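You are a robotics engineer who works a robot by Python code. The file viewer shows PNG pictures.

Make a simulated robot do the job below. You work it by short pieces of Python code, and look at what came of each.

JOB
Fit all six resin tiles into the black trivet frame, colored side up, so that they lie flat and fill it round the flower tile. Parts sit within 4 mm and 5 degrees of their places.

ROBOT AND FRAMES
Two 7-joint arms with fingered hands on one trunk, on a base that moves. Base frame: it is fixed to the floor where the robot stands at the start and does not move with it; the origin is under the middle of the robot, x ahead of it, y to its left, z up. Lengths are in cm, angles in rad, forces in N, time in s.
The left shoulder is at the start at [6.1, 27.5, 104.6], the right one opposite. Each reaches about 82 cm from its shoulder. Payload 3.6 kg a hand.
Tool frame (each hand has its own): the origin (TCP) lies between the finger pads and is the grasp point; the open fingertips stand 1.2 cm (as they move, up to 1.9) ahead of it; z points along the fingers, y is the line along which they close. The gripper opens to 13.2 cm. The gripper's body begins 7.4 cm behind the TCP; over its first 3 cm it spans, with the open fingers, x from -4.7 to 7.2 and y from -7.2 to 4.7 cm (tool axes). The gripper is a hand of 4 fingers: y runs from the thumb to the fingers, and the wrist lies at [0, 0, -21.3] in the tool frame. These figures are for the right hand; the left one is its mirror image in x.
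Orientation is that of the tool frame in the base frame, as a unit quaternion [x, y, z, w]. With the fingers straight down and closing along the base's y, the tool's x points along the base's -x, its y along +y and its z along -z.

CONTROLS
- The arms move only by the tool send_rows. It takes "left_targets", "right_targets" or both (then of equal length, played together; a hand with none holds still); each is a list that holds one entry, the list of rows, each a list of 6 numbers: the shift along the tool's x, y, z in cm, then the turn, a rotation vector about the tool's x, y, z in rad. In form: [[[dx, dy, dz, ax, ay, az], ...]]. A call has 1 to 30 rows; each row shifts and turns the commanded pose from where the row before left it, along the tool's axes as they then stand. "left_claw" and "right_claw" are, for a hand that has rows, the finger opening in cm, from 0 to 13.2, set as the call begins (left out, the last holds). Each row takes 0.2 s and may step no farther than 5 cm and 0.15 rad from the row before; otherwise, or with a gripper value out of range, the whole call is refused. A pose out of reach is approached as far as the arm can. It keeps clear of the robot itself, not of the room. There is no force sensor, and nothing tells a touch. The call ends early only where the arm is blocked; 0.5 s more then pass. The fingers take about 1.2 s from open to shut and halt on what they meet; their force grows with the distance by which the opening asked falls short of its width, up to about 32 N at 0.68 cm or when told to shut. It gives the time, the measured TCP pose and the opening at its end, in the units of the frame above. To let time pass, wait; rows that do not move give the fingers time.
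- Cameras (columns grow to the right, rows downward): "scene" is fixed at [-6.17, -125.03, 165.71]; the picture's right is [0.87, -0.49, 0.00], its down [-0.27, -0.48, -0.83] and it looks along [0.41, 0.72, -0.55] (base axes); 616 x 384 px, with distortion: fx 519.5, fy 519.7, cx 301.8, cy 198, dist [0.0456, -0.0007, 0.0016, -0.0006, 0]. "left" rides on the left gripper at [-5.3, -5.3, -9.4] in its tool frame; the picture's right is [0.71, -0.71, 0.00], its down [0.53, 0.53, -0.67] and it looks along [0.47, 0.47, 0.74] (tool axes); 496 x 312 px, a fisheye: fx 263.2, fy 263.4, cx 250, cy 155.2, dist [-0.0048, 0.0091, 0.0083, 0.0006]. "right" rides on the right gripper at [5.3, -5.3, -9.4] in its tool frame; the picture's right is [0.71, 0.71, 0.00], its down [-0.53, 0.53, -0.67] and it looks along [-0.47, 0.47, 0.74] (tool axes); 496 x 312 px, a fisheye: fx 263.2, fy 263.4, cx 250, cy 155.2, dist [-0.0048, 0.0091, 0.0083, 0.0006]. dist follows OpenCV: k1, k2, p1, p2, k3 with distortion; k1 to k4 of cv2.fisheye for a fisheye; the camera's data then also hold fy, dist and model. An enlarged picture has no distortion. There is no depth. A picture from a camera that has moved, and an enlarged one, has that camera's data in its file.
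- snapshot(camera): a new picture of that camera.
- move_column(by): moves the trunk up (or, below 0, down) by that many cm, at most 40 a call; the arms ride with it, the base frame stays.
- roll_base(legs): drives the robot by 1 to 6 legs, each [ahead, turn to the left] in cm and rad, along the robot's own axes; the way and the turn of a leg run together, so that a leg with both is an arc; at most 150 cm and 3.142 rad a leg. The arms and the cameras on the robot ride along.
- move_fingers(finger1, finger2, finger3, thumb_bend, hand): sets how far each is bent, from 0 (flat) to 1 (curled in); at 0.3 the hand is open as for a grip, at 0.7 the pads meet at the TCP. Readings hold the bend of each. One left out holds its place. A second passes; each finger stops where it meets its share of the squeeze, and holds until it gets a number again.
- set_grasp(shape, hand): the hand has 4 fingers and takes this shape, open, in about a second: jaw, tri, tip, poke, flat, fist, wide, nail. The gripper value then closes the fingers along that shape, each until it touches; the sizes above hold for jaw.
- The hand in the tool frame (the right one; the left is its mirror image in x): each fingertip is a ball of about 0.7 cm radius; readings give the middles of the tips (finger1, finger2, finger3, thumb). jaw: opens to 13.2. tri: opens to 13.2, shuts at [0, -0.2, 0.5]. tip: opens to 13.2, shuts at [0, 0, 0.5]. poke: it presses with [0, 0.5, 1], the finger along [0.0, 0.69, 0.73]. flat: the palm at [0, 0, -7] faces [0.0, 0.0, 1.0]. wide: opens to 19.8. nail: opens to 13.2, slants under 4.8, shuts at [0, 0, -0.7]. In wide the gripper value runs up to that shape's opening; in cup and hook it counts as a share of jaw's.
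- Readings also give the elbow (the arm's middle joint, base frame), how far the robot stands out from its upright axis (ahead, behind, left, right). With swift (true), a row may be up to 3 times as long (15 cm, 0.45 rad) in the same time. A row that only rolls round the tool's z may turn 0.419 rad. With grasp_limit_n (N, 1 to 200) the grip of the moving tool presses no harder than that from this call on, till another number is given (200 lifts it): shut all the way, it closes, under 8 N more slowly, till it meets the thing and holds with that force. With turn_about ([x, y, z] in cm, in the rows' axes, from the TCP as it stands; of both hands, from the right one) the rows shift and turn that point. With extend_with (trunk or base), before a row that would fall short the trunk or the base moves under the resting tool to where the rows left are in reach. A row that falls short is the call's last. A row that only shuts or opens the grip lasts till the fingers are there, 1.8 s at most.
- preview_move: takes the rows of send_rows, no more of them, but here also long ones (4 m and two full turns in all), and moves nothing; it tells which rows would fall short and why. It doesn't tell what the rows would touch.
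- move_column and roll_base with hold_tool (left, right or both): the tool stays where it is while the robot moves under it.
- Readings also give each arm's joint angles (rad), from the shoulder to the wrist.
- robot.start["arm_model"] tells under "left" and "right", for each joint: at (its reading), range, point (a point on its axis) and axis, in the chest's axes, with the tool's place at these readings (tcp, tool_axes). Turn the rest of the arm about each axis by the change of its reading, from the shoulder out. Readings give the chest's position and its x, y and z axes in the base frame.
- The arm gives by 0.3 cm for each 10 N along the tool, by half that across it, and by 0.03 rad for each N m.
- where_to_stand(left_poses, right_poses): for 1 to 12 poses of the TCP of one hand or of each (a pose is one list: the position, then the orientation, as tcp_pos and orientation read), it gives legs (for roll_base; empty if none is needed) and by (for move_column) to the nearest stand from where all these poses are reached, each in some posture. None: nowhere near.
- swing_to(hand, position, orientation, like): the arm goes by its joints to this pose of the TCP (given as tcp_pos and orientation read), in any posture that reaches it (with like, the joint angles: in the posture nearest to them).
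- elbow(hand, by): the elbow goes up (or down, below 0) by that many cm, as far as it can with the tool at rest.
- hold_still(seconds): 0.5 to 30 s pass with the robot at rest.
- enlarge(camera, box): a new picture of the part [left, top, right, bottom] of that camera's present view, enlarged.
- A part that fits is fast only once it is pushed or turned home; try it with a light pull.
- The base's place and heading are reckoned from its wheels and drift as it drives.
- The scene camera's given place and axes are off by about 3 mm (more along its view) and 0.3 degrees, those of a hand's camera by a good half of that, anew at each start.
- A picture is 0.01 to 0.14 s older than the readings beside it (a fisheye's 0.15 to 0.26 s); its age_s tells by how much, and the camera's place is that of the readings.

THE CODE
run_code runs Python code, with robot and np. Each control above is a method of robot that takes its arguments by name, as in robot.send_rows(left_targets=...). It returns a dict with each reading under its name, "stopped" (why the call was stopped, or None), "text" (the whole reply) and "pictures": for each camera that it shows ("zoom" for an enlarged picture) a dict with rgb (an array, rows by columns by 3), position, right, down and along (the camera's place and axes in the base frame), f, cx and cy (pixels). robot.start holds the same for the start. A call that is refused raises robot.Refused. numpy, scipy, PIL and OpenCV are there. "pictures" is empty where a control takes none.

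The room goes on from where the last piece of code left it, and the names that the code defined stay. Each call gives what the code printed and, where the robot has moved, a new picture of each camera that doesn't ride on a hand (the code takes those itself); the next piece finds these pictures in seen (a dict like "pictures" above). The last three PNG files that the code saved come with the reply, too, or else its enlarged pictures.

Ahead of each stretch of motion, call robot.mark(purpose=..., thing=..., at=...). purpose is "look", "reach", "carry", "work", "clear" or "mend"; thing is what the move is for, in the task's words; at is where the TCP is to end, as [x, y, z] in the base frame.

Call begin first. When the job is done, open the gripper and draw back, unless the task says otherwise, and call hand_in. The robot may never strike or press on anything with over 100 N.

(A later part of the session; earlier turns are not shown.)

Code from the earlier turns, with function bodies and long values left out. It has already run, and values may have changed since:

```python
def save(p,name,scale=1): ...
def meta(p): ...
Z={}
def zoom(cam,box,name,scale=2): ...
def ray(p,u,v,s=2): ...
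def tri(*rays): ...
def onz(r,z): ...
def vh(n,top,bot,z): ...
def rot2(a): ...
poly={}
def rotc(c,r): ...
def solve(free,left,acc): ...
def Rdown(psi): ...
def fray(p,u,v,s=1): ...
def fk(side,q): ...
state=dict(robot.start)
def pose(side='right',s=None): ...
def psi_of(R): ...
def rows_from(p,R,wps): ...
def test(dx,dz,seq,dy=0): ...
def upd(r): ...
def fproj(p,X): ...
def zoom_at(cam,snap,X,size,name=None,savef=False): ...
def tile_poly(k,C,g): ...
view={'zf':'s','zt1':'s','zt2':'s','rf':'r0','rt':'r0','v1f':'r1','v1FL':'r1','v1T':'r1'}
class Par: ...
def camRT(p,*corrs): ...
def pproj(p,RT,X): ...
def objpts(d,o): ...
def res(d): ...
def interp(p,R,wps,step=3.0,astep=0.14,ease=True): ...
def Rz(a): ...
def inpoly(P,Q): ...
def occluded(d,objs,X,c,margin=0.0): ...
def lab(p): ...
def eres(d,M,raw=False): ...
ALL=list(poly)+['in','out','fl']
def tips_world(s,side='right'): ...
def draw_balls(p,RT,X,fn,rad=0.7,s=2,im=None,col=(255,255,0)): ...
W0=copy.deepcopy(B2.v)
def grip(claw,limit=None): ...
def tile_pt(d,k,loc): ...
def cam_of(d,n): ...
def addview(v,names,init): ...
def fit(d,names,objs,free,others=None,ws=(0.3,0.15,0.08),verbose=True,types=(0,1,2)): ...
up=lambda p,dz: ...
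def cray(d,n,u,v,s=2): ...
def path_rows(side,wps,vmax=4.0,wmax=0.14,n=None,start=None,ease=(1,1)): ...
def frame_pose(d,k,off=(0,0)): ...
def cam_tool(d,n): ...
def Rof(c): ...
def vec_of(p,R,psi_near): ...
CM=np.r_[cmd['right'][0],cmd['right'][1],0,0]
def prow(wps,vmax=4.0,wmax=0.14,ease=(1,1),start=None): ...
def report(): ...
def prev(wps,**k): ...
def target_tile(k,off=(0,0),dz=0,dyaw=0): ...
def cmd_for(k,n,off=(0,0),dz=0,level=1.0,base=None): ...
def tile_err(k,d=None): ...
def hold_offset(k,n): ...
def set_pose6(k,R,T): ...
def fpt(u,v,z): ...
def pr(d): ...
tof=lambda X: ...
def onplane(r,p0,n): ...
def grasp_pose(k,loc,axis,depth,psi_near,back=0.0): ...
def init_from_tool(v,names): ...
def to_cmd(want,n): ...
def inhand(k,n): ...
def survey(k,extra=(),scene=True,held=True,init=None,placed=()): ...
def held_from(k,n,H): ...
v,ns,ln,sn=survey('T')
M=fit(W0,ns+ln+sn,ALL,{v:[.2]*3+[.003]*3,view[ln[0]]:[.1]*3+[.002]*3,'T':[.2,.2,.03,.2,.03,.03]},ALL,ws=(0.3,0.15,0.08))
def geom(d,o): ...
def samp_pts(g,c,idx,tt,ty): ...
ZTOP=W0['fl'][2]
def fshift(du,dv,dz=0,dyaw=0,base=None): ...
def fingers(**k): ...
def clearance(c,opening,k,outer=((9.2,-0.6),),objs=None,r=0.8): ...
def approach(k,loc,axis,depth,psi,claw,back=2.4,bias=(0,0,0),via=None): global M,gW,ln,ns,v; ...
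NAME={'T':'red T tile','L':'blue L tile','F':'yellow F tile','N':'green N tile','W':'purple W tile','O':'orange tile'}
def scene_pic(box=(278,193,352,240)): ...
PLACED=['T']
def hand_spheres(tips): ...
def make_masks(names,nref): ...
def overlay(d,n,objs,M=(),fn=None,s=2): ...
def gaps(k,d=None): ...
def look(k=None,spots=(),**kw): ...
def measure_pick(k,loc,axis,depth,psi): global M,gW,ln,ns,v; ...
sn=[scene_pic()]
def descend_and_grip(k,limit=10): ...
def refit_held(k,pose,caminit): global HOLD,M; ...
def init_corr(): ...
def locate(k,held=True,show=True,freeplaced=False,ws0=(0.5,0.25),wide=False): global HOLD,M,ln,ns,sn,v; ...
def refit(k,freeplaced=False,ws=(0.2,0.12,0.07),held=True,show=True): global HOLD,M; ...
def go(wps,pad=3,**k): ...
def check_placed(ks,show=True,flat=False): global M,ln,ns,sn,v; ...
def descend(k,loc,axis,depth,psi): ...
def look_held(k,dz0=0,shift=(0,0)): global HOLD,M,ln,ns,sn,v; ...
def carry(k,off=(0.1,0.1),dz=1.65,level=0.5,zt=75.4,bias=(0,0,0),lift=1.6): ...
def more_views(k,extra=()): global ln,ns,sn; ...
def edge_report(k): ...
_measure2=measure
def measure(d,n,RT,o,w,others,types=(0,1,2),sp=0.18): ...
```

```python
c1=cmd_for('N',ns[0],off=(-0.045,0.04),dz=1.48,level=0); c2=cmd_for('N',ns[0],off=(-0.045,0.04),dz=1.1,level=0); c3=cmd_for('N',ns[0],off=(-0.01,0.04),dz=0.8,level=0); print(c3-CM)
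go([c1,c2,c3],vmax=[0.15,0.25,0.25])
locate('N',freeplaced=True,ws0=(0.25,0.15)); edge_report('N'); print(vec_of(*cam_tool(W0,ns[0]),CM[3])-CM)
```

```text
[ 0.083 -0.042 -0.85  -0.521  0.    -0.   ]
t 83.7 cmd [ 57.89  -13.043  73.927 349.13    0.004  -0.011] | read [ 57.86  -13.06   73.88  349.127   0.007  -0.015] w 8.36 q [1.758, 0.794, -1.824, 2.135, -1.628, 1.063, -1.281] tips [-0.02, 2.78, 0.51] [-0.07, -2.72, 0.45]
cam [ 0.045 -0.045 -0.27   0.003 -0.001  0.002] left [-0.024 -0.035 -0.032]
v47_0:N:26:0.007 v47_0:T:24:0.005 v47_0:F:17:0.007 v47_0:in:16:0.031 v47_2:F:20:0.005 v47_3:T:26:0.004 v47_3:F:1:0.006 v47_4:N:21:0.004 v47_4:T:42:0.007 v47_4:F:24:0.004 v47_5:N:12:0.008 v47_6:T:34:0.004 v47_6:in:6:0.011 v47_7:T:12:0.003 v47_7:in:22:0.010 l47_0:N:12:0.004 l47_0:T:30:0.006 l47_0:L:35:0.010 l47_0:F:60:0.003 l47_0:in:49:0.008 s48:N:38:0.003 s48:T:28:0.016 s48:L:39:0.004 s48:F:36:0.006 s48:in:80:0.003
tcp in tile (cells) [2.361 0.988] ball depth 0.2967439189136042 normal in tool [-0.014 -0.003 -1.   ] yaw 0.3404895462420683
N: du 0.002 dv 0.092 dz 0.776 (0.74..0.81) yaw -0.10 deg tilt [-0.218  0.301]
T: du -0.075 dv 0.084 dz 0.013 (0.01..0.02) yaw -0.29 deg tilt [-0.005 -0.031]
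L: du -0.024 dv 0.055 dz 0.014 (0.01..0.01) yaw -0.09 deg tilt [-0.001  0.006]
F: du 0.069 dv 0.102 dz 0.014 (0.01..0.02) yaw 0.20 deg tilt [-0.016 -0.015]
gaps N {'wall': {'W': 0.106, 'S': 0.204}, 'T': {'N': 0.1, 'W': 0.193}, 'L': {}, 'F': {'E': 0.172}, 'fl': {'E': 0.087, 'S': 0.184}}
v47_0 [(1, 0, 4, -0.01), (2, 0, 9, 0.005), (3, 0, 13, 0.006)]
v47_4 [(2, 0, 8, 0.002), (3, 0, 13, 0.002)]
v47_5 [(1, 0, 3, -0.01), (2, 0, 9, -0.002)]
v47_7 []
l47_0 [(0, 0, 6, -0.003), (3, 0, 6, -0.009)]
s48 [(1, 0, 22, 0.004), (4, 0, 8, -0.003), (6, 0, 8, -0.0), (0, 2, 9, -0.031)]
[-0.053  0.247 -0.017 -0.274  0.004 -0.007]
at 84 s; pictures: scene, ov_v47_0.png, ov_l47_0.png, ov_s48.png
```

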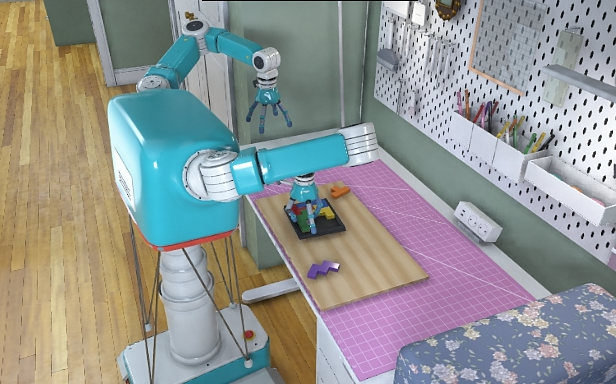

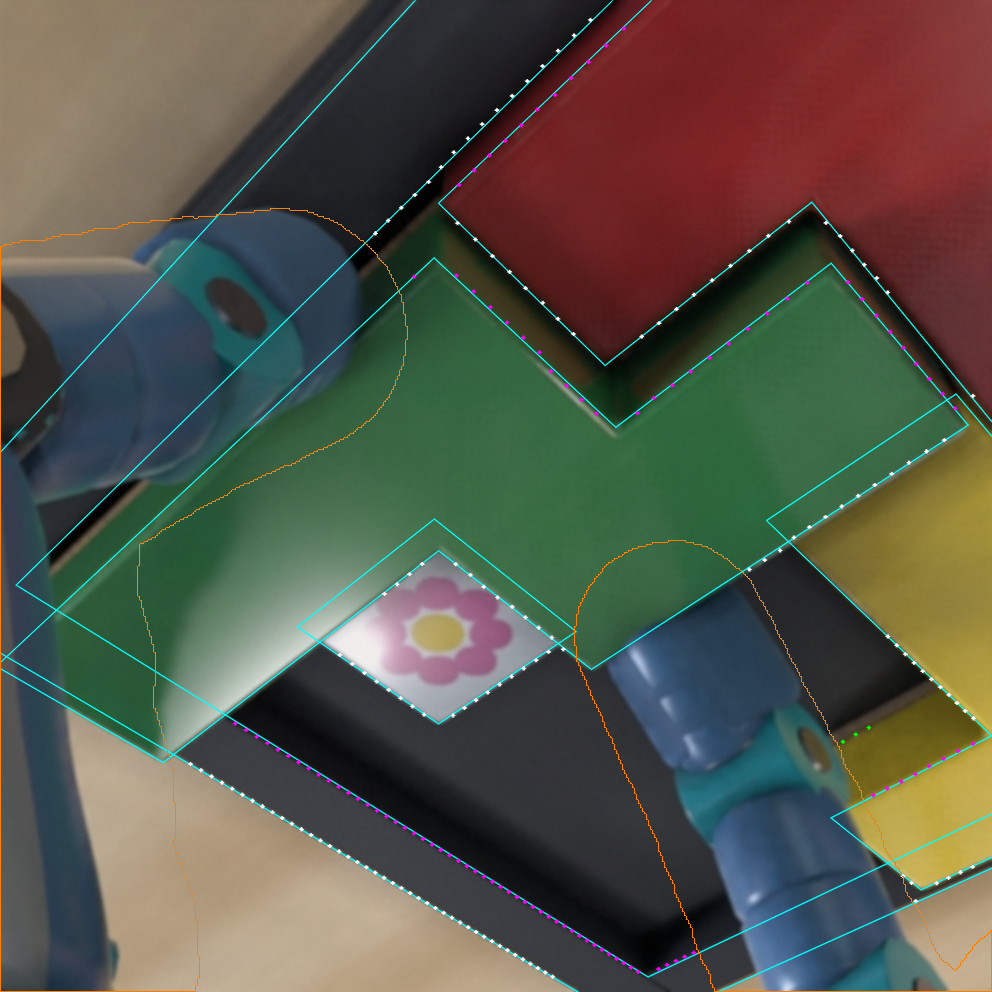

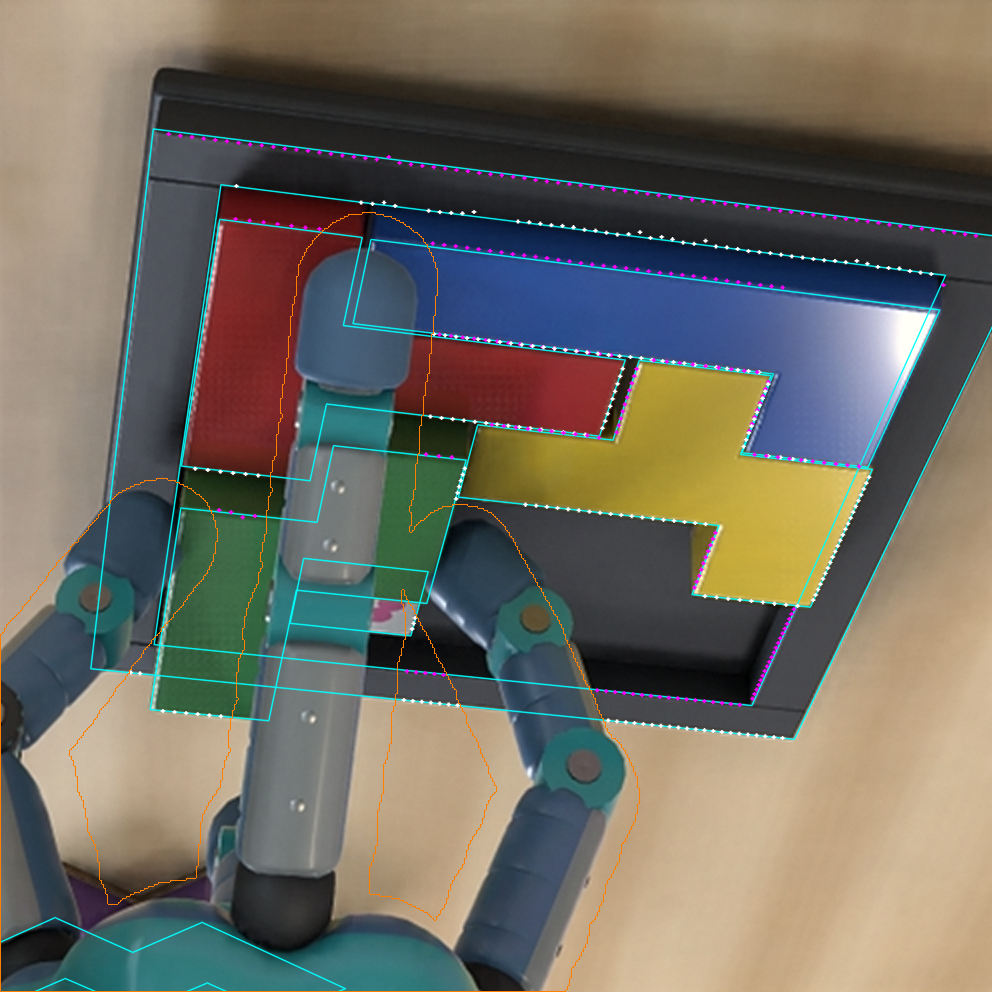

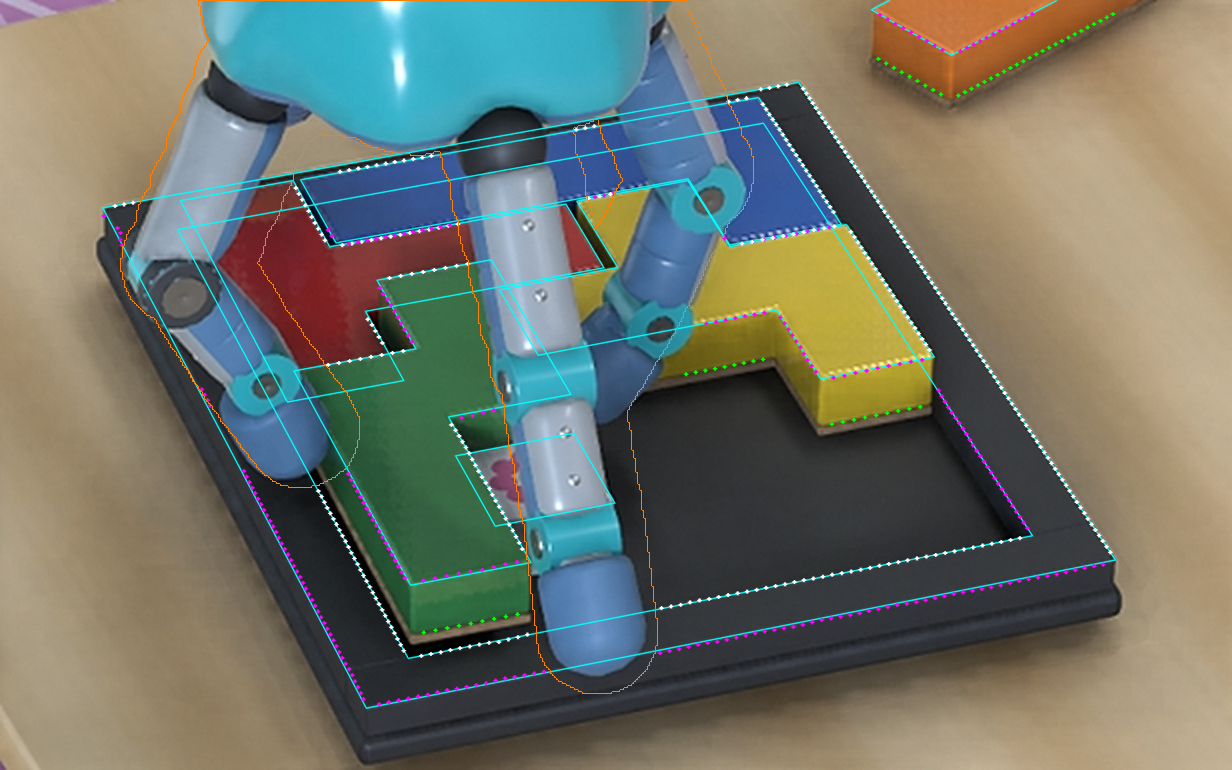

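```python
go([fshift(0,-0.01,-0.38)],vmax=0.2)
locate('N',ws0=(0.25,0.15),show=False); print(vec_of(*cam_tool(W0,ns[0]),CM[3])-CM); overlay(W0,sn[0],ALL,M)
```

```text
t 85.2 cmd [ 57.888 -13.053  73.547 349.13    0.004  -0.011] | read [ 57.9   -13.05   73.58  349.127   0.007  -0.015] w 8.36 q [1.751, 0.791, -1.829, 2.131, -1.639, 1.059, -1.279] tips [-0.02, 2.78, 0.51] [-0.07, -2.72, 0.45]
cam [-0.041 -0.128 -0.295  0.004 -0.001  0.001] left [-0.025 -0.024 -0.028]
v49_0:N:25:0.006 v49_0:T:30:0.008 v49_0:F:18:0.003 v49_0:in:18:0.042 v49_2:F:17:0.006 v49_3:T:24:0.004 v49_4:N:20:0.001 v49_4:T:45:0.008 v49_4:F:24:0.007 v49_5:N:12:0.002 v49_6:T:34:0.004 v49_6:in:7:0.027 v49_7:T:13:0.007 v49_7:in:20:0.015 l49_0:N:13:0.012 l49_0:T:30:0.006 l49_0:L:37:0.006 l49_0:F:62:0.003 l49_0:in:39:0.010 s50:N:37:0.003 s50:T:30:0.015 s50:L:28:0.007 s50:F:36:0.002 s50:in:64:0.007
tcp in tile (cells) [2.36 0.99] ball depth 0.2933376492292128 normal in tool [-0.014 -0.003 -1.   ] yaw 0.32682905798241535
N: du -0.000 dv 0.022 dz 0.394 (0.37..0.42) yaw -0.04 deg tilt [-0.204  0.291]
gaps N {'wall': {'W': 0.11, 'S': 0.134}, 'T': {'N': 0.167, 'W': 0.186}, 'L': {}, 'F': {'E': 0.179}, 'fl': {'E': 0.088, 'S': 0.117}}
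[-0.075  0.188 -0.015 -0.229  0.004 -0.007]
at 85 s; pictures: scene, ov_s50.png
```

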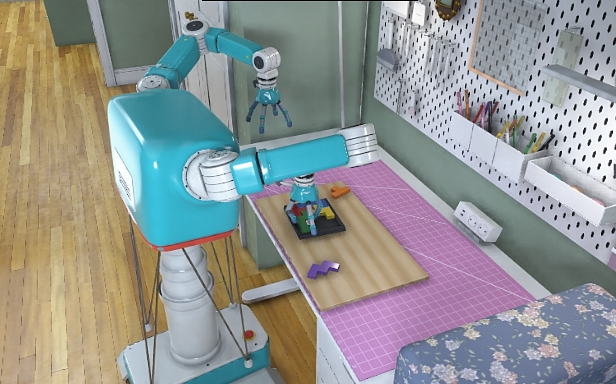

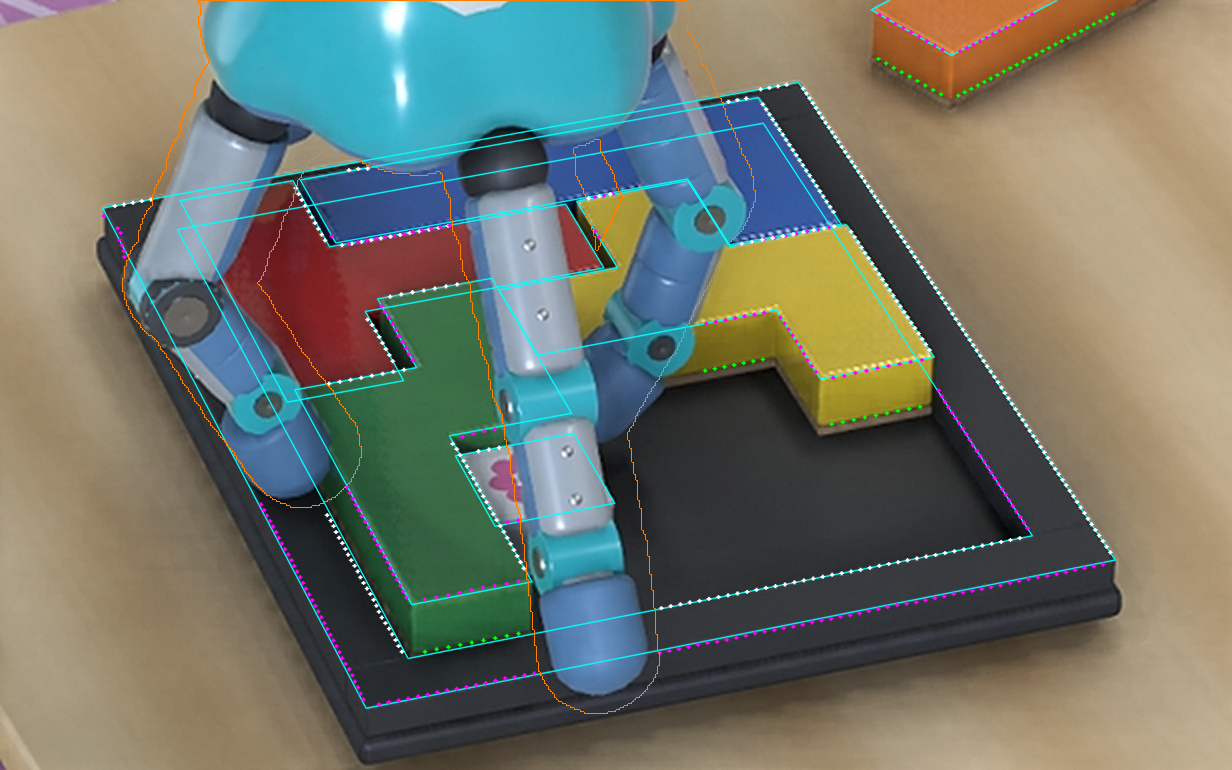

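```python
robot.mark(purpose='clear',thing=NAME['N'],at=[*map(float,CM[:2]),76.0])
grip(5.6); print(state['right_bend'],state['right_fingertips'])
W0['N']=target_tile('N',(-0.03,0.02))['N']; PLACED.append('N')
check_placed(['N','F','L','T']); gaps('N')
```

```text
t 86.6 cmd [ 57.888 -13.053  73.547 349.13    0.004  -0.011] | read [ 57.91  -13.05   73.61  349.127   0.007  -0.015] w 5.55 q [1.751, 0.791, -1.829, 2.131, -1.639, 1.059, -1.279] tips [0.01, 3.44, 0.47] [0.01, -3.55, 0.55]
[0.08, 0.53, 0.05, 0.53] [[9.28, -0.06, -0.73], [0.01, 3.44, 0.47], [-9.66, 0.04, -0.92], [0.01, -3.55, 0.55]]
N: du -0.000 dv 0.055 dz 0.024 (0.00..0.05) yaw -0.50 deg tilt [-0.293 -0.313]
F: du 0.077 dv 0.113 dz 0.015 (0.01..0.02) yaw 0.19 deg tilt [-0.016 -0.016]
L: du -0.013 dv 0.053 dz 0.014 (0.01..0.01) yaw 0.01 deg tilt [-0.001  0.006]
T: du -0.062 dv 0.079 dz 0.014 (0.01..0.02) yaw -0.02 deg tilt [-0.007 -0.031]
gaps N {'wall': {'W': 0.083, 'S': 0.164}, 'T': {'N': 0.122, 'W': 0.199}, 'L': {}, 'F': {'E': 0.137}, 'fl': {'E': 0.077, 'S': 0.127}}
at 87 s; pictures: scene, ov_v51_0.png, ov_l51_0.png, ov_s52.png
```

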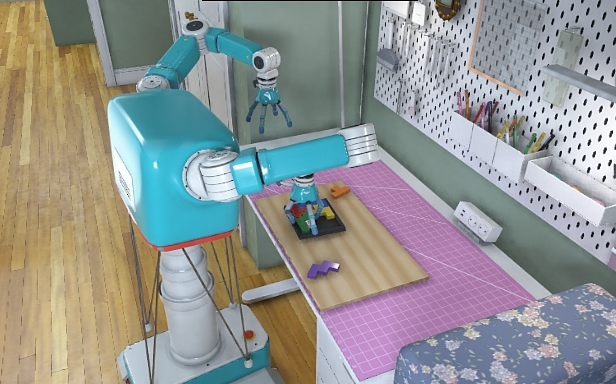

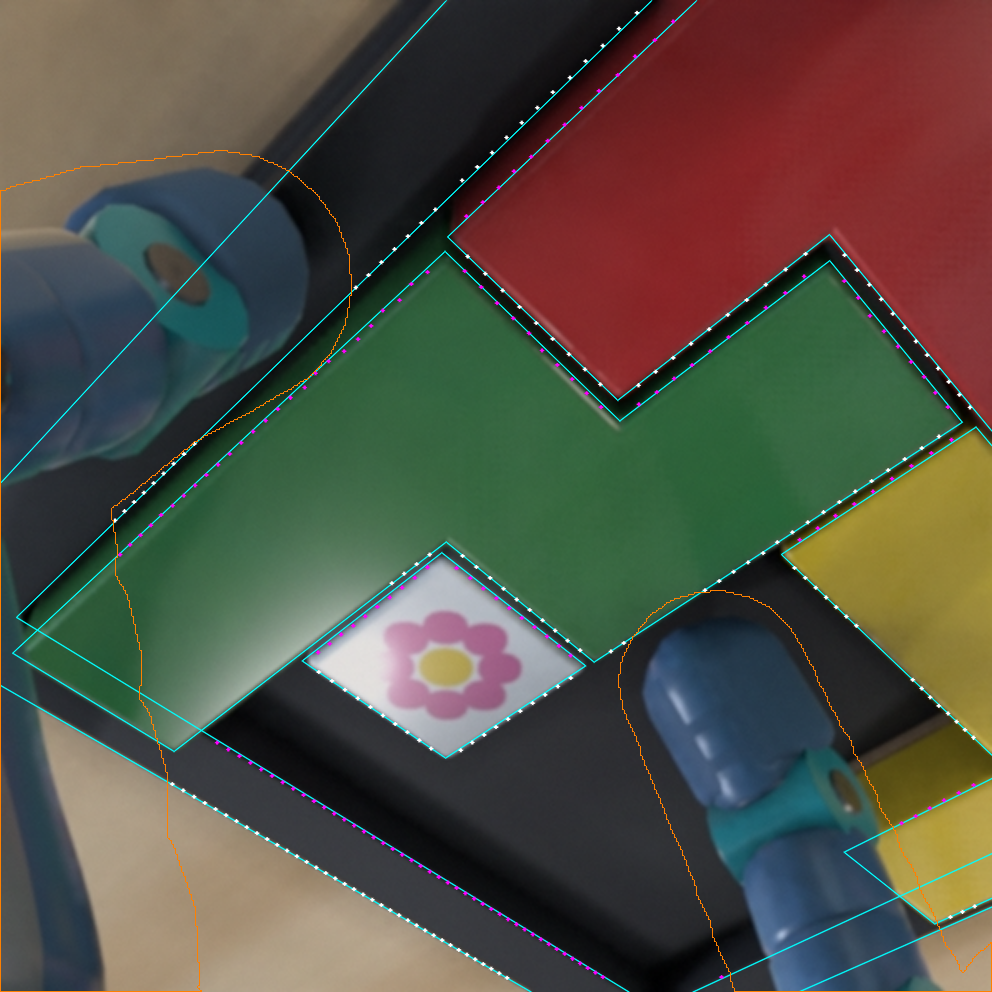

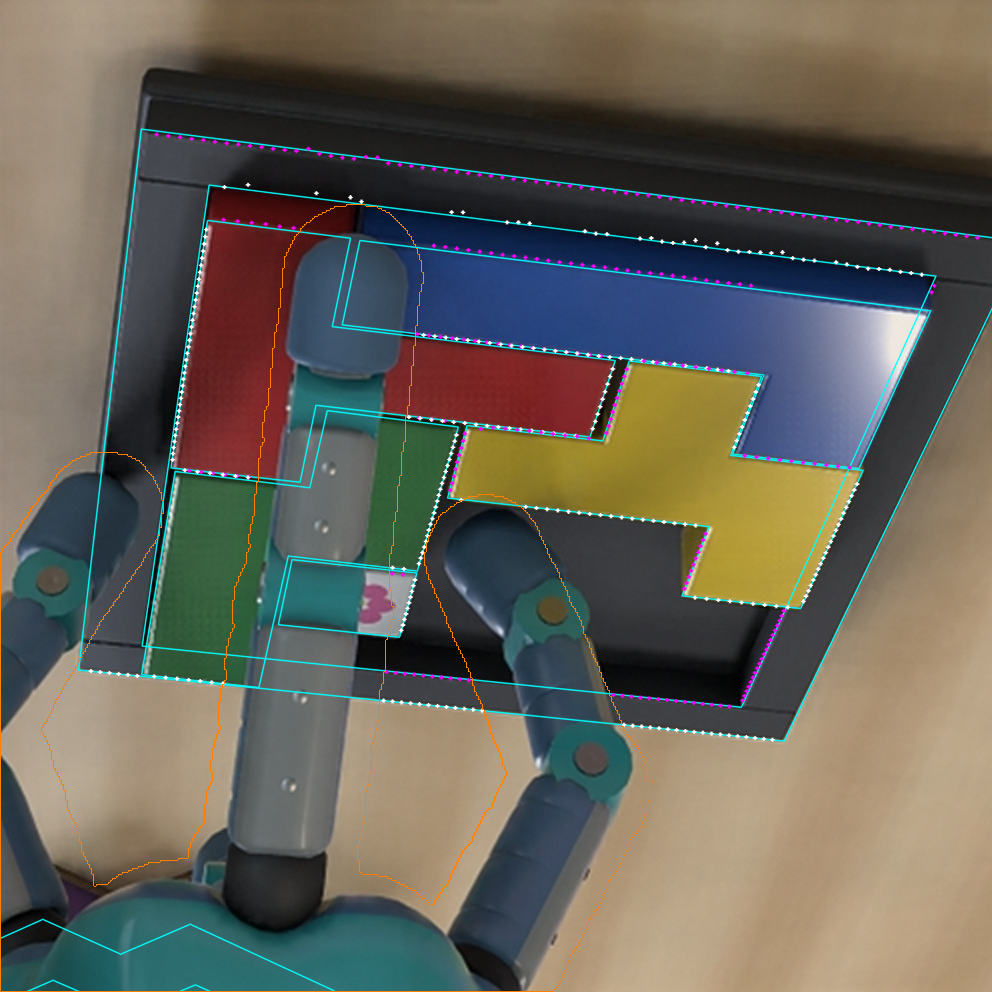

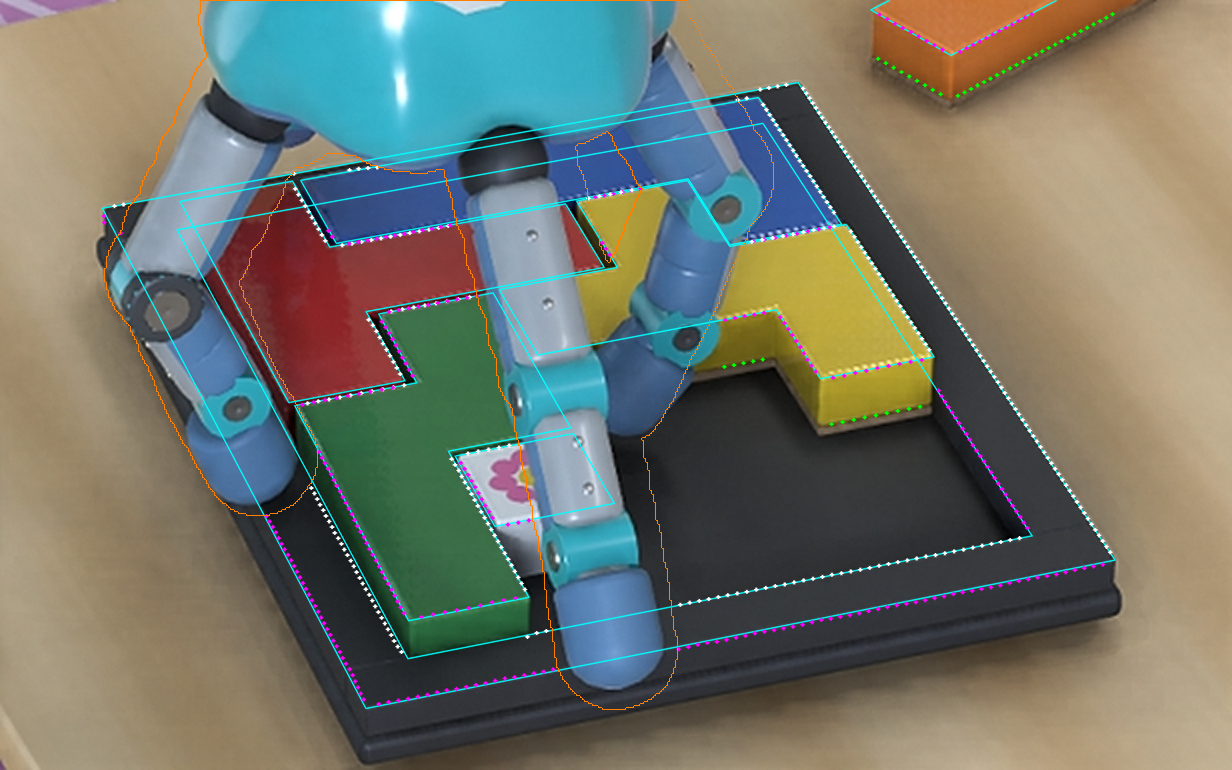

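```python
for k in PLACED: W0[k][3]=ZTOP+0.012; W0[k][4:]=0
gg=grasp_pose('W',(2.0,1.5),0,0.27,221); print(gg); clearance(gg,5.8,'W',outer=((9.3,-0.7),(8.8,-0.25)),r=0.87)
approach('W',(2.0,1.5),0,0.27,221,5.9,via=[fshift(0,0,2.3)],bias=(0.12,-0.15,0.03),back=2.0)
```

```text
[ 52.612 -33.56   72.056 220.749   0.      0.   ]
[('thumb', 9, ''), ('f2', 9, ''), ('f1@9.3', 9, ''), ('f3@9.3', 9, ''), ('f1@8.8', 9, ''), ('f3@8.8', 9, '')]
t 91.1 cmd [ 52.732 -33.71   74.086 220.749   0.      0.   ] | read [ 52.66  -33.69   73.95  220.97   -0.001  -0.006] w 5.91 q [1.637, 1.566, -1.977, 2.442, -1.803, 1.023, 0.496] tips [0.04, 3.58, 0.64] [0.08, -3.56, 0.51]
tip [0.08, 0.52, 0.05, 0.52] [41.14, -55.45, 111.16]
   r53 [-0.375  0.271 -0.095  0.006  0.002  0.002] +- [0.047 0.046 0.04  0.003 0.003 0.002]
   v53_0:W:109:0.006
tool [ 52.504 -33.56   73.972 220.703  -0.003  -0.003] tool-cmd [-0.228  0.15  -0.114 -0.047 -0.003 -0.003] grasp [ 52.612 -33.56   72.056 220.749   0.      0.   ]
at 91 s; pictures: scene, ov_v53_0.png
```

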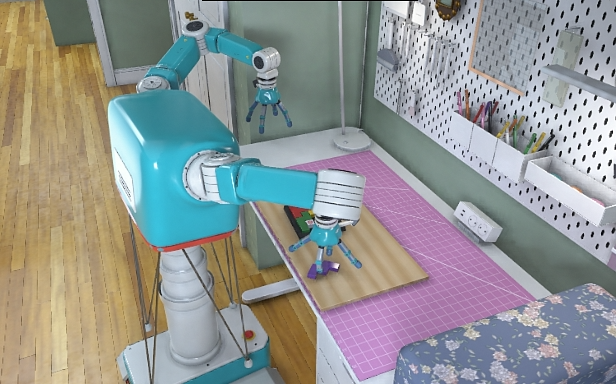

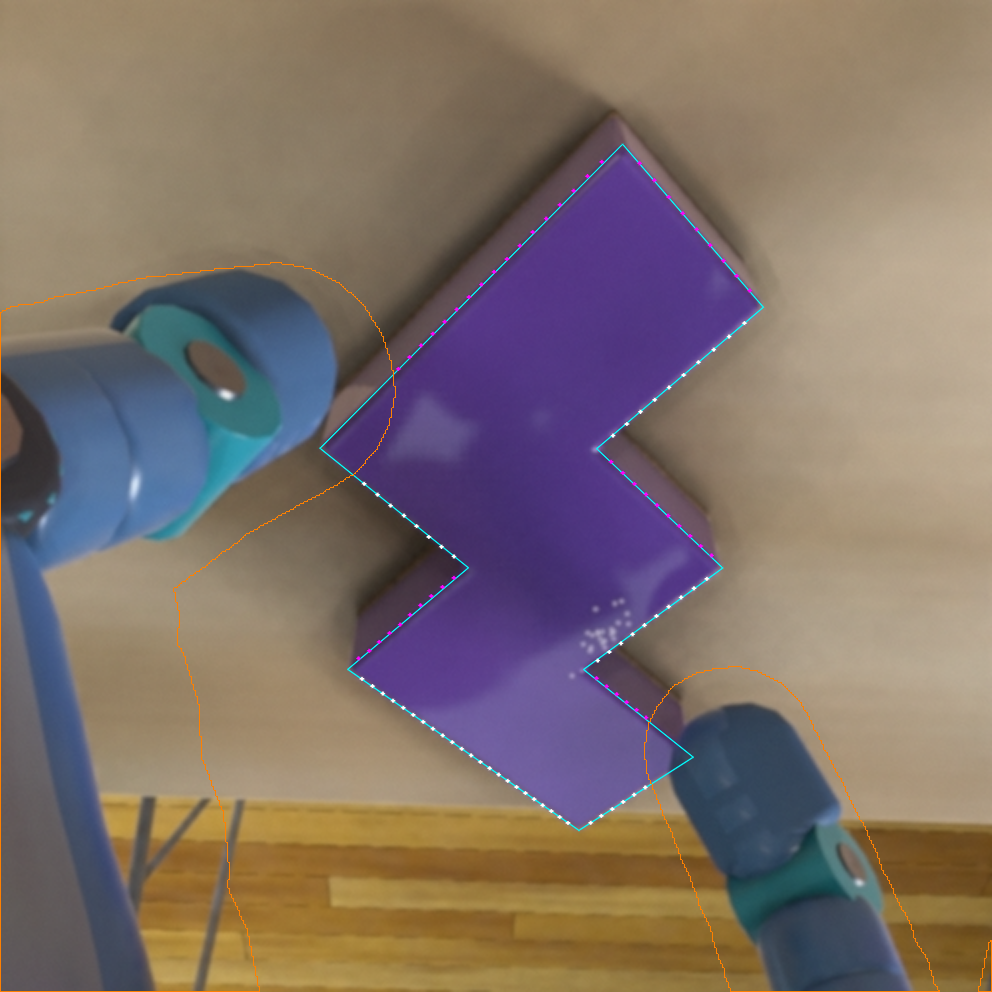

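```python
descend('W',(2.0,1.5),0,0.27,221)
```

```text
t 92.6 cmd [ 52.841 -33.71   72.17  220.796   0.      0.   ] | read [ 52.9   -33.79   72.25  221.074  -0.001  -0.006] w 5.91 q [1.587, 1.529, -1.984, 2.414, -1.857, 0.991, 0.52] tips [0.04, 3.58, 0.64] [0.08, -3.56, 0.51]
   r54 [-0.516  0.154  0.037  0.004  0.003  0.001] +- [0.04  0.036 0.042 0.003 0.003 0.002]
   v54_0:W:114:0.004
tool [ 52.644 -33.596  72.181 220.86   -0.004  -0.004] tool-cmd [-0.197  0.114  0.01   0.064 -0.004 -0.004] grasp [ 52.612 -33.56   72.056 220.749   0.      0.   ]
tcp in tile (cells) [2.   1.48] ball depth 0.14545439072285093 normal in tool [-0.004  0.004 -1.   ] yaw 0.11057044229130497
at 93 s; pictures: scene, ov_v54_0.png
```

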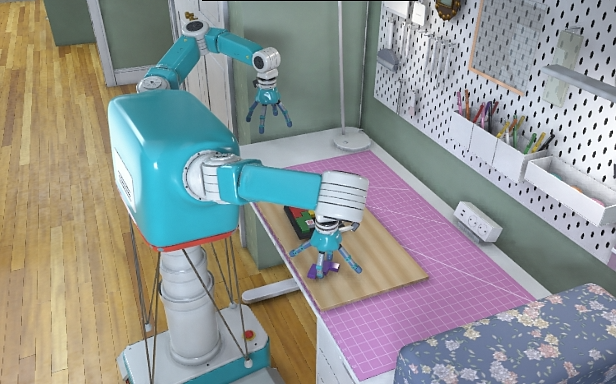

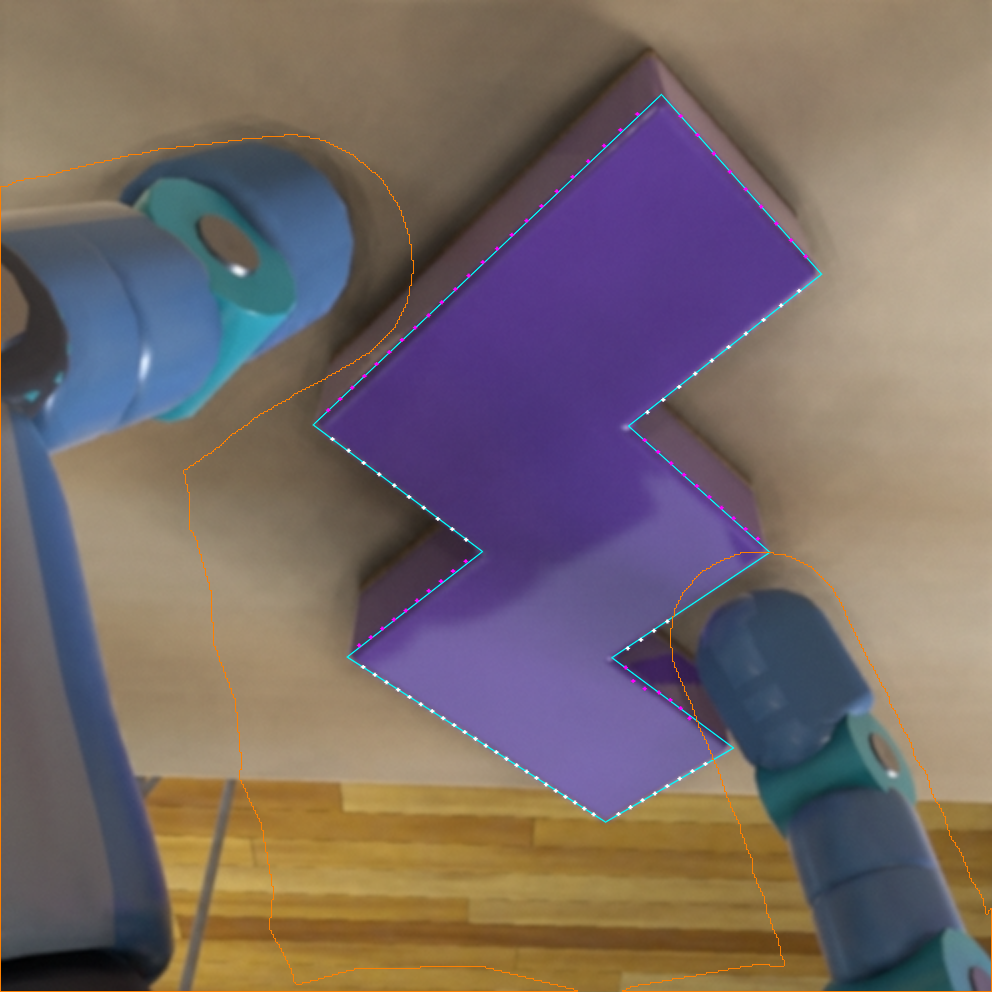

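```python
c=CM.copy(); c[2]-=0.12; c[:2]+=rot2(W0['W'][2])@[0,0.12]
go([c],pad=0)
grip(0,10); print(state['right_bend'],state['right_fingertips'])
fingers(finger1=0.0,finger3=0.0)
robot.mark(purpose='carry',thing=NAME['W'],at=[64.5,-16.5,73.5])
go([fshift(0,0,1.0)],vmax=0.6,pad=3); print(state['right_bend'],state['right_fingertips'])
look_held('W',1.0)
```

```text
t 93.2 cmd [ 52.762 -33.619  72.05  220.796   0.      0.   ] | read [ 52.89  -33.55   71.99  221.074  -0.001  -0.006] w 5.91 q [1.581, 1.524, -1.986, 2.412, -1.866, 0.988, 0.527] tips [0.04, 3.58, 0.64] [0.08, -3.56, 0.51]
t 94.7 cmd [ 52.762 -33.619  72.05  220.796   0.      0.   ] | read [ 52.9   -33.57   71.97  221.074  -0.002  -0.004] w 4.43 q [1.581, 1.524, -1.986, 2.412, -1.866, 0.988, 0.527] tips [0.04, 2.89, 0.54] [0.01, -2.67, 0.54]
[0.15, 0.57, 0.13, 0.57] [[8.68, -0.05, -0.2], [0.04, 2.89, 0.54], [-8.82, 0.02, -0.26], [0.01, -2.67, 0.54]]
t 95.7 w 8.24 bend [0.08, 0.57, 0.06, 0.57] tips [[9.31, 0.01, -0.73], [0.04, 2.89, 0.54], [-9.55, 0.08, -0.95], [0.01, -2.67, 0.54]] fingers
t 97.2 cmd [ 52.762 -33.619  73.05  220.796   0.      0.   ] | read [ 52.81  -33.71   73.13  221.074  -0.002  -0.004] w 8.05 q [1.604, 1.546, -1.972, 2.428, -1.831, 1.009, 0.51] tips [0.04, 2.89, 0.54] [0.01, -2.67, 0.54]
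[0.1, 0.57, 0.06, 0.57] [[9.13, -0.03, -0.4], [0.04, 2.89, 0.54], [-9.55, 0.08, -0.95], [0.01, -2.67, 0.54]]
Traceback (most recent call last):
  File "code13", line 36, in solve
    r=least_squares(f,np.concatenate([s.v[k] for k in free]),loss=loss,x_scale='jac',**kw); s.v=unpack(r.x)
  File "code13", line 35, in f
    d=unpack(x); return np.concatenate([fun(d)]+[(d[k]-s.prior[k][0])/s.prior[k][1] for k in free if k in s.prior])
                                        ~~~^^^
  File "code23", line 13, in <lambda>
    Pp.solve(lambda d:eres(d,M)*0.6,free=list(free),loss='soft_l1',max_nfev=40)
                      ~~~~^^^^^
  File "code18", line 90, in eres
    return out if raw else np.concatenate(out)
                           ~~~~~~~~~~~~~~^^^^^
ValueError: need at least one array to concatenate
at 97 s; pictures: scene, 492_zoom.png, 494_zoom.png, 495_zoom.png
```

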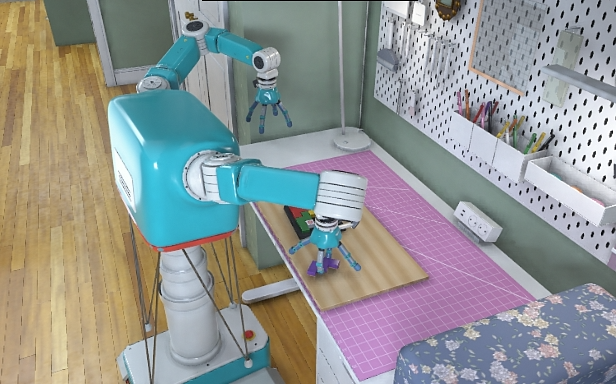

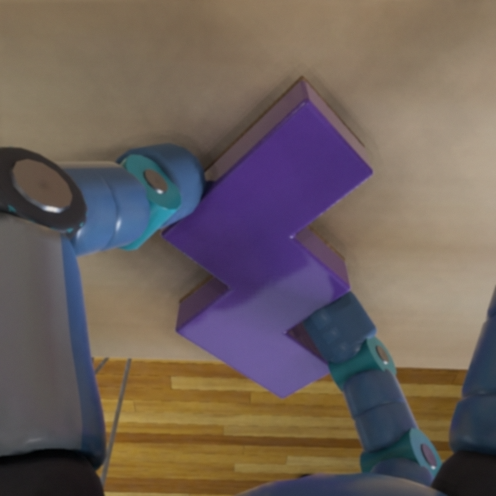

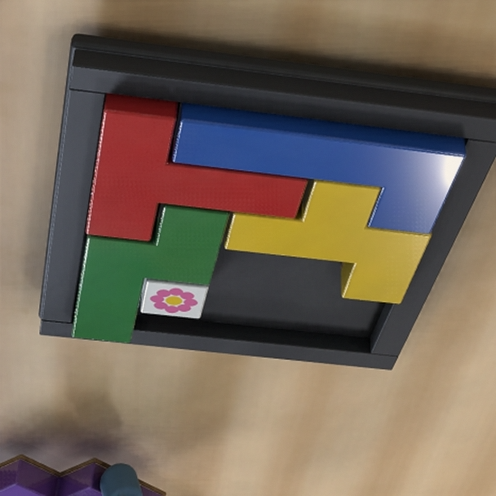

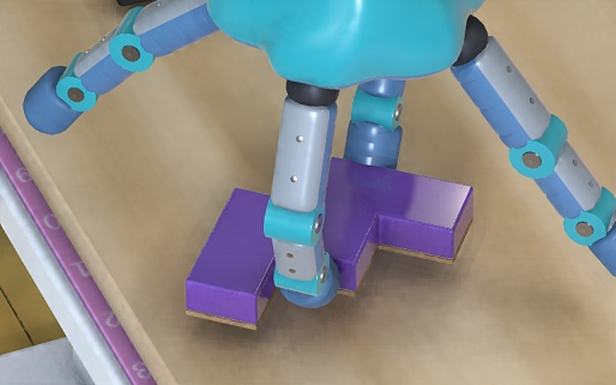

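```python
_fit=fit
def fit(d,names,objs,free,others=None,**k):
    try: return _fit(d,names,objs,free,others,**k)
    except ValueError as e: print('no edges',objs); return []
refit_held('W',W0['W'],W0['r54'])
for k in PLACED: tile_err(k)
```

```text
[-0.359  0.186  0.127  0.004  0.005 -0.001] [ 51.294 -39.428   0.714  72.938  -0.015  -0.014]
tcp in tile (cells) [2.003 1.506] ball depth 0.39964204222041144 normal in tool [-0.024  0.004 -1.   ] yaw 0.020880753947267294
T: du -0.062 dv 0.079 dz 0.012 (0.01..0.01) yaw -0.02 deg tilt [0. 0.]
L: du -0.013 dv 0.053 dz 0.012 (0.01..0.01) yaw 0.01 deg tilt [0. 0.]
F: du 0.077 dv 0.113 dz 0.012 (0.01..0.01) yaw 0.19 deg tilt [0. 0.]
N: du -0.000 dv 0.055 dz 0.012 (0.01..0.01) yaw -0.50 deg tilt [0. 0.]
at 97 s; pictures: ov_v55_0.png, ov_s56.png
```

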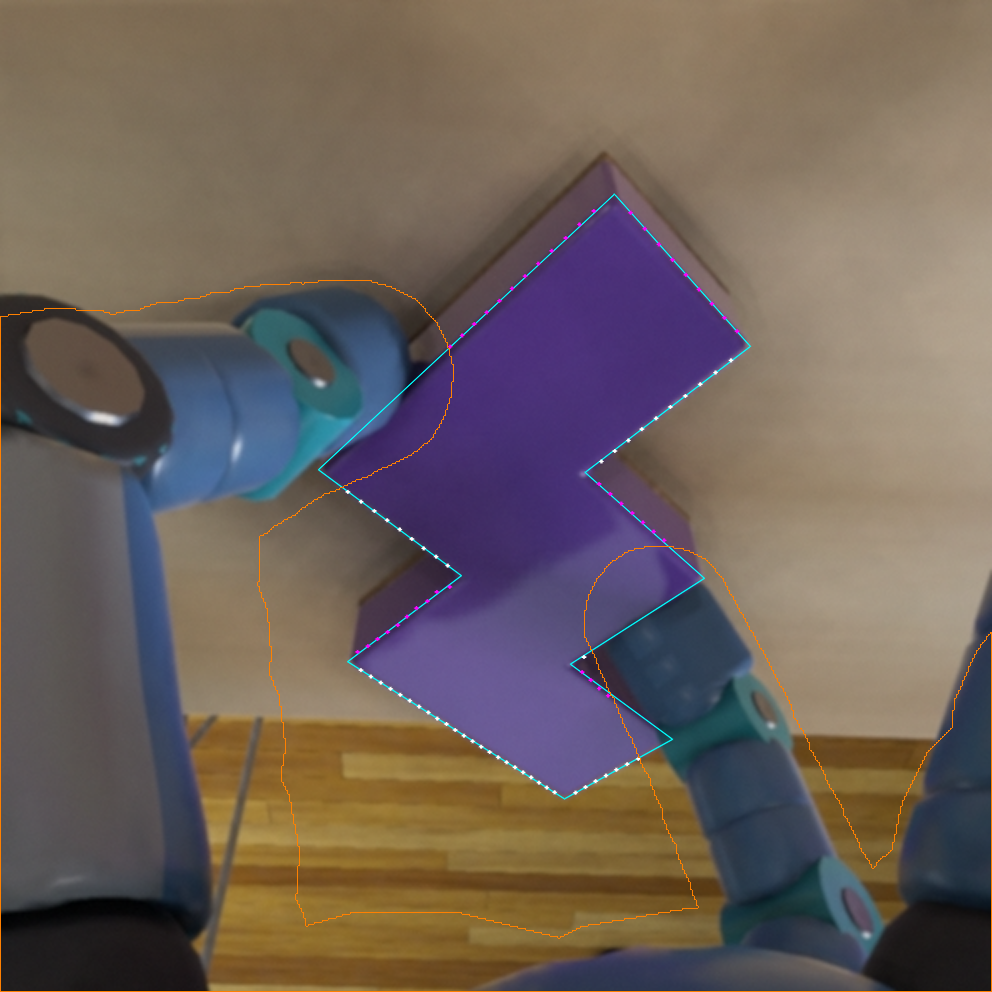

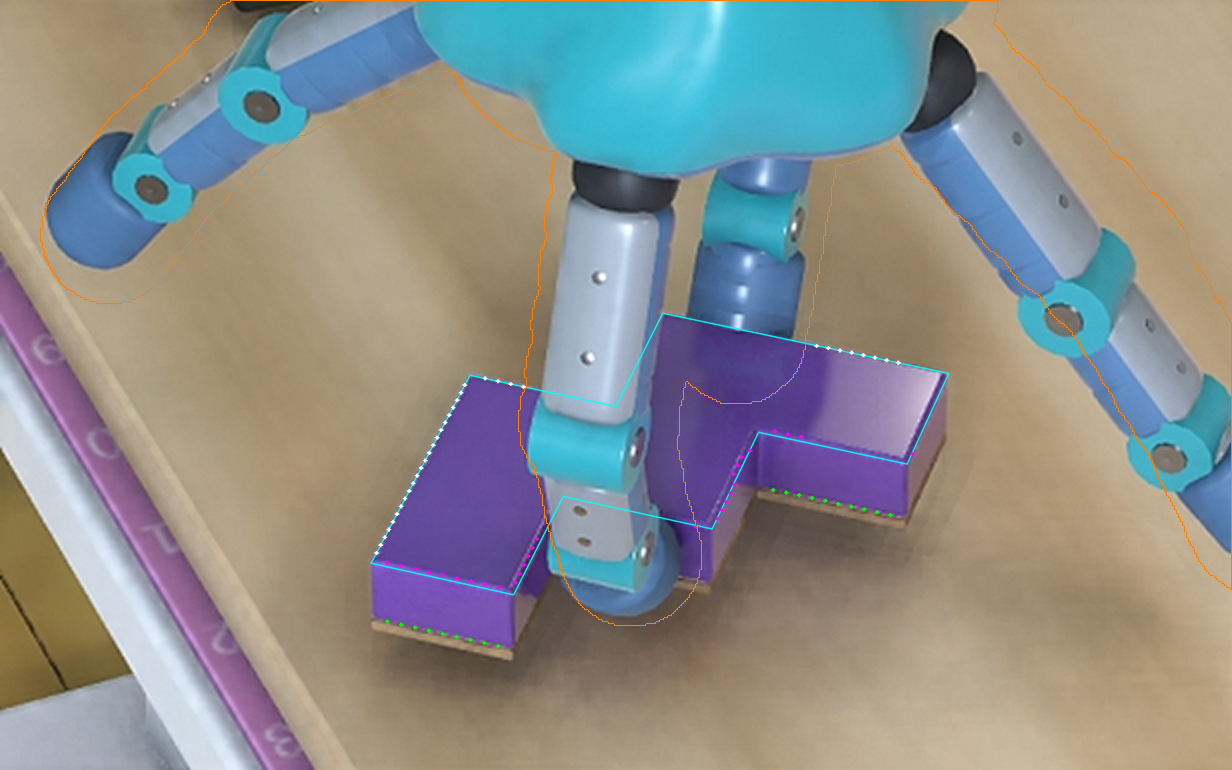

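```python
carry('W',off=(0.03,0.03),dz=1.65,level=1.0,bias=(-0.05,-0.02,0),lift=1.0)
TOFF=np.array([-0.15,0.15,0.0]); init_corr(); locate('W',ws0=(0.5,0.3),wide=True,freeplaced=True); edge_report('W'); print(vec_of(*cam_tool(W0,ns[0]),CM[3])-CM)
```

```text
hover [ 64.635 -16.383  74.667 168.493  -0.001  -0.02 ]
t 100.5 cmd [ 64.635 -16.383  74.667 168.493  -0.001  -0.02 ] | read [ 64.61  -16.54   74.74  168.716  -0.005  -0.019] w 8.11 q [1.707, 0.915, -1.765, 1.967, -1.538, 1.089, 1.56] tips [0.04, 2.89, 0.54] [0.01, -2.67, 0.54]
13 [0.1, 0.57, 0.06, 0.57] [[9.13, -0.03, -0.4], [0.04, 2.89, 0.54], [-9.55, 0.08, -0.95], [0.01, -2.67, 0.54]] [56.43, -41.47, 109.05]
cam [-0.375  0.314  0.164  0.001  0.005  0.001] left [-0.025 -0.084  0.018]
v57_0:W:39:0.003 v57_0:N:23:0.009 v57_0:T:34:0.004 v57_0:F:12:0.015 v57_0:in:42:0.003 v57_1:N:13:0.007 v57_1:in:34:0.014 v57_2:W:15:0.004 v57_2:in:50:0.006 v57_3:W:20:0.003 v57_3:N:19:0.004 v57_3:T:41:0.006 v57_3:F:9:0.012 v57_5:W:7:0.001 v57_5:in:49:0.011 v57_6:W:13:0.001 v57_6:N:32:0.006 v57_6:T:19:0.008 v57_6:F:3:0.015 v57_7:W:15:0.004 l57_0:W:25:0.009 l57_0:N:65:0.010 l57_0:T:97:0.007 l57_0:L:53:0.008 l57_0:F:23:0.004 l57_0:in:56:0.007 s58:W:28:0.003 s58:N:65:0.007 s58:T:50:0.006 s58:L:50:0.021 s58:F:29:0.014 s58:in:116:0.042
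tcp in tile (cells) [2.005 1.508] ball depth 0.40448077098179386 normal in tool [-0.034  0.006 -0.999] yaw -0.008874966061398482
W: du -0.016 dv 0.057 dz 1.637 (1.60..1.68) yaw 0.03 deg tilt [-0.65   0.192]
T: du -0.080 dv 0.059 dz 0.014 (0.01..0.01) yaw -0.02 deg tilt [-0.001  0.003]
L: du -0.008 dv 0.053 dz 0.013 (0.01..0.01) yaw 0.07 deg tilt [0.002 0.003]
F: du 0.071 dv 0.117 dz 0.013 (0.01..0.01) yaw 0.31 deg tilt [0.001 0.002]
N: du -0.003 dv 0.045 dz 0.017 (0.02..0.02) yaw -0.18 deg tilt [ 0.001 -0.001]
gaps W {'wall': {'E': 0.138, 'S': 0.161}, 'T': {}, 'L': {}, 'F': {'N': 0.163, 'E': 0.21}, 'N': {'W': 0.084}, 'fl': {}}
v57_0 [(0, 0, 6, 0.001), (2, 0, 1, -0.003), (4, 0, 9, -0.003), (7, 0, 9, -0.006), (9, 0, 14, -0.001)]
v57_2 [(4, 0, 10, 0.003), (7, 0, 5, 0.005)]
v57_3 [(0, 0, 7, 0.001), (9, 0, 13, -0.004)]
v57_5 [(4, 0, 7, -0.001)]
v57_6 [(0, 0, 6, 0.0), (2, 0, 1, -0.001), (9, 0, 6, -0.001)]
v57_7 [(7, 0, 7, -0.005), (9, 0, 8, -0.002)]
l57_0 [(1, 0, 2, -0.011), (3, 0, 9, -0.004), (5, 0, 4, -0.004), (8, 0, 10, 0.014)]
s58 [(7, 0, 8, 0.003), (8, 0, 10, -0.004), (9, 0, 10, 0.003), (1, 2, 3, -0.038), (3, 2, 10, -0.032), (5, 2, 3, -0.03)]
[-0.187  0.133  0.003  0.137 -0.008 -0.002]
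at 101 s; pictures: scene, ov_v57_0.png, ov_l57_0.png, ov_s58.png
```

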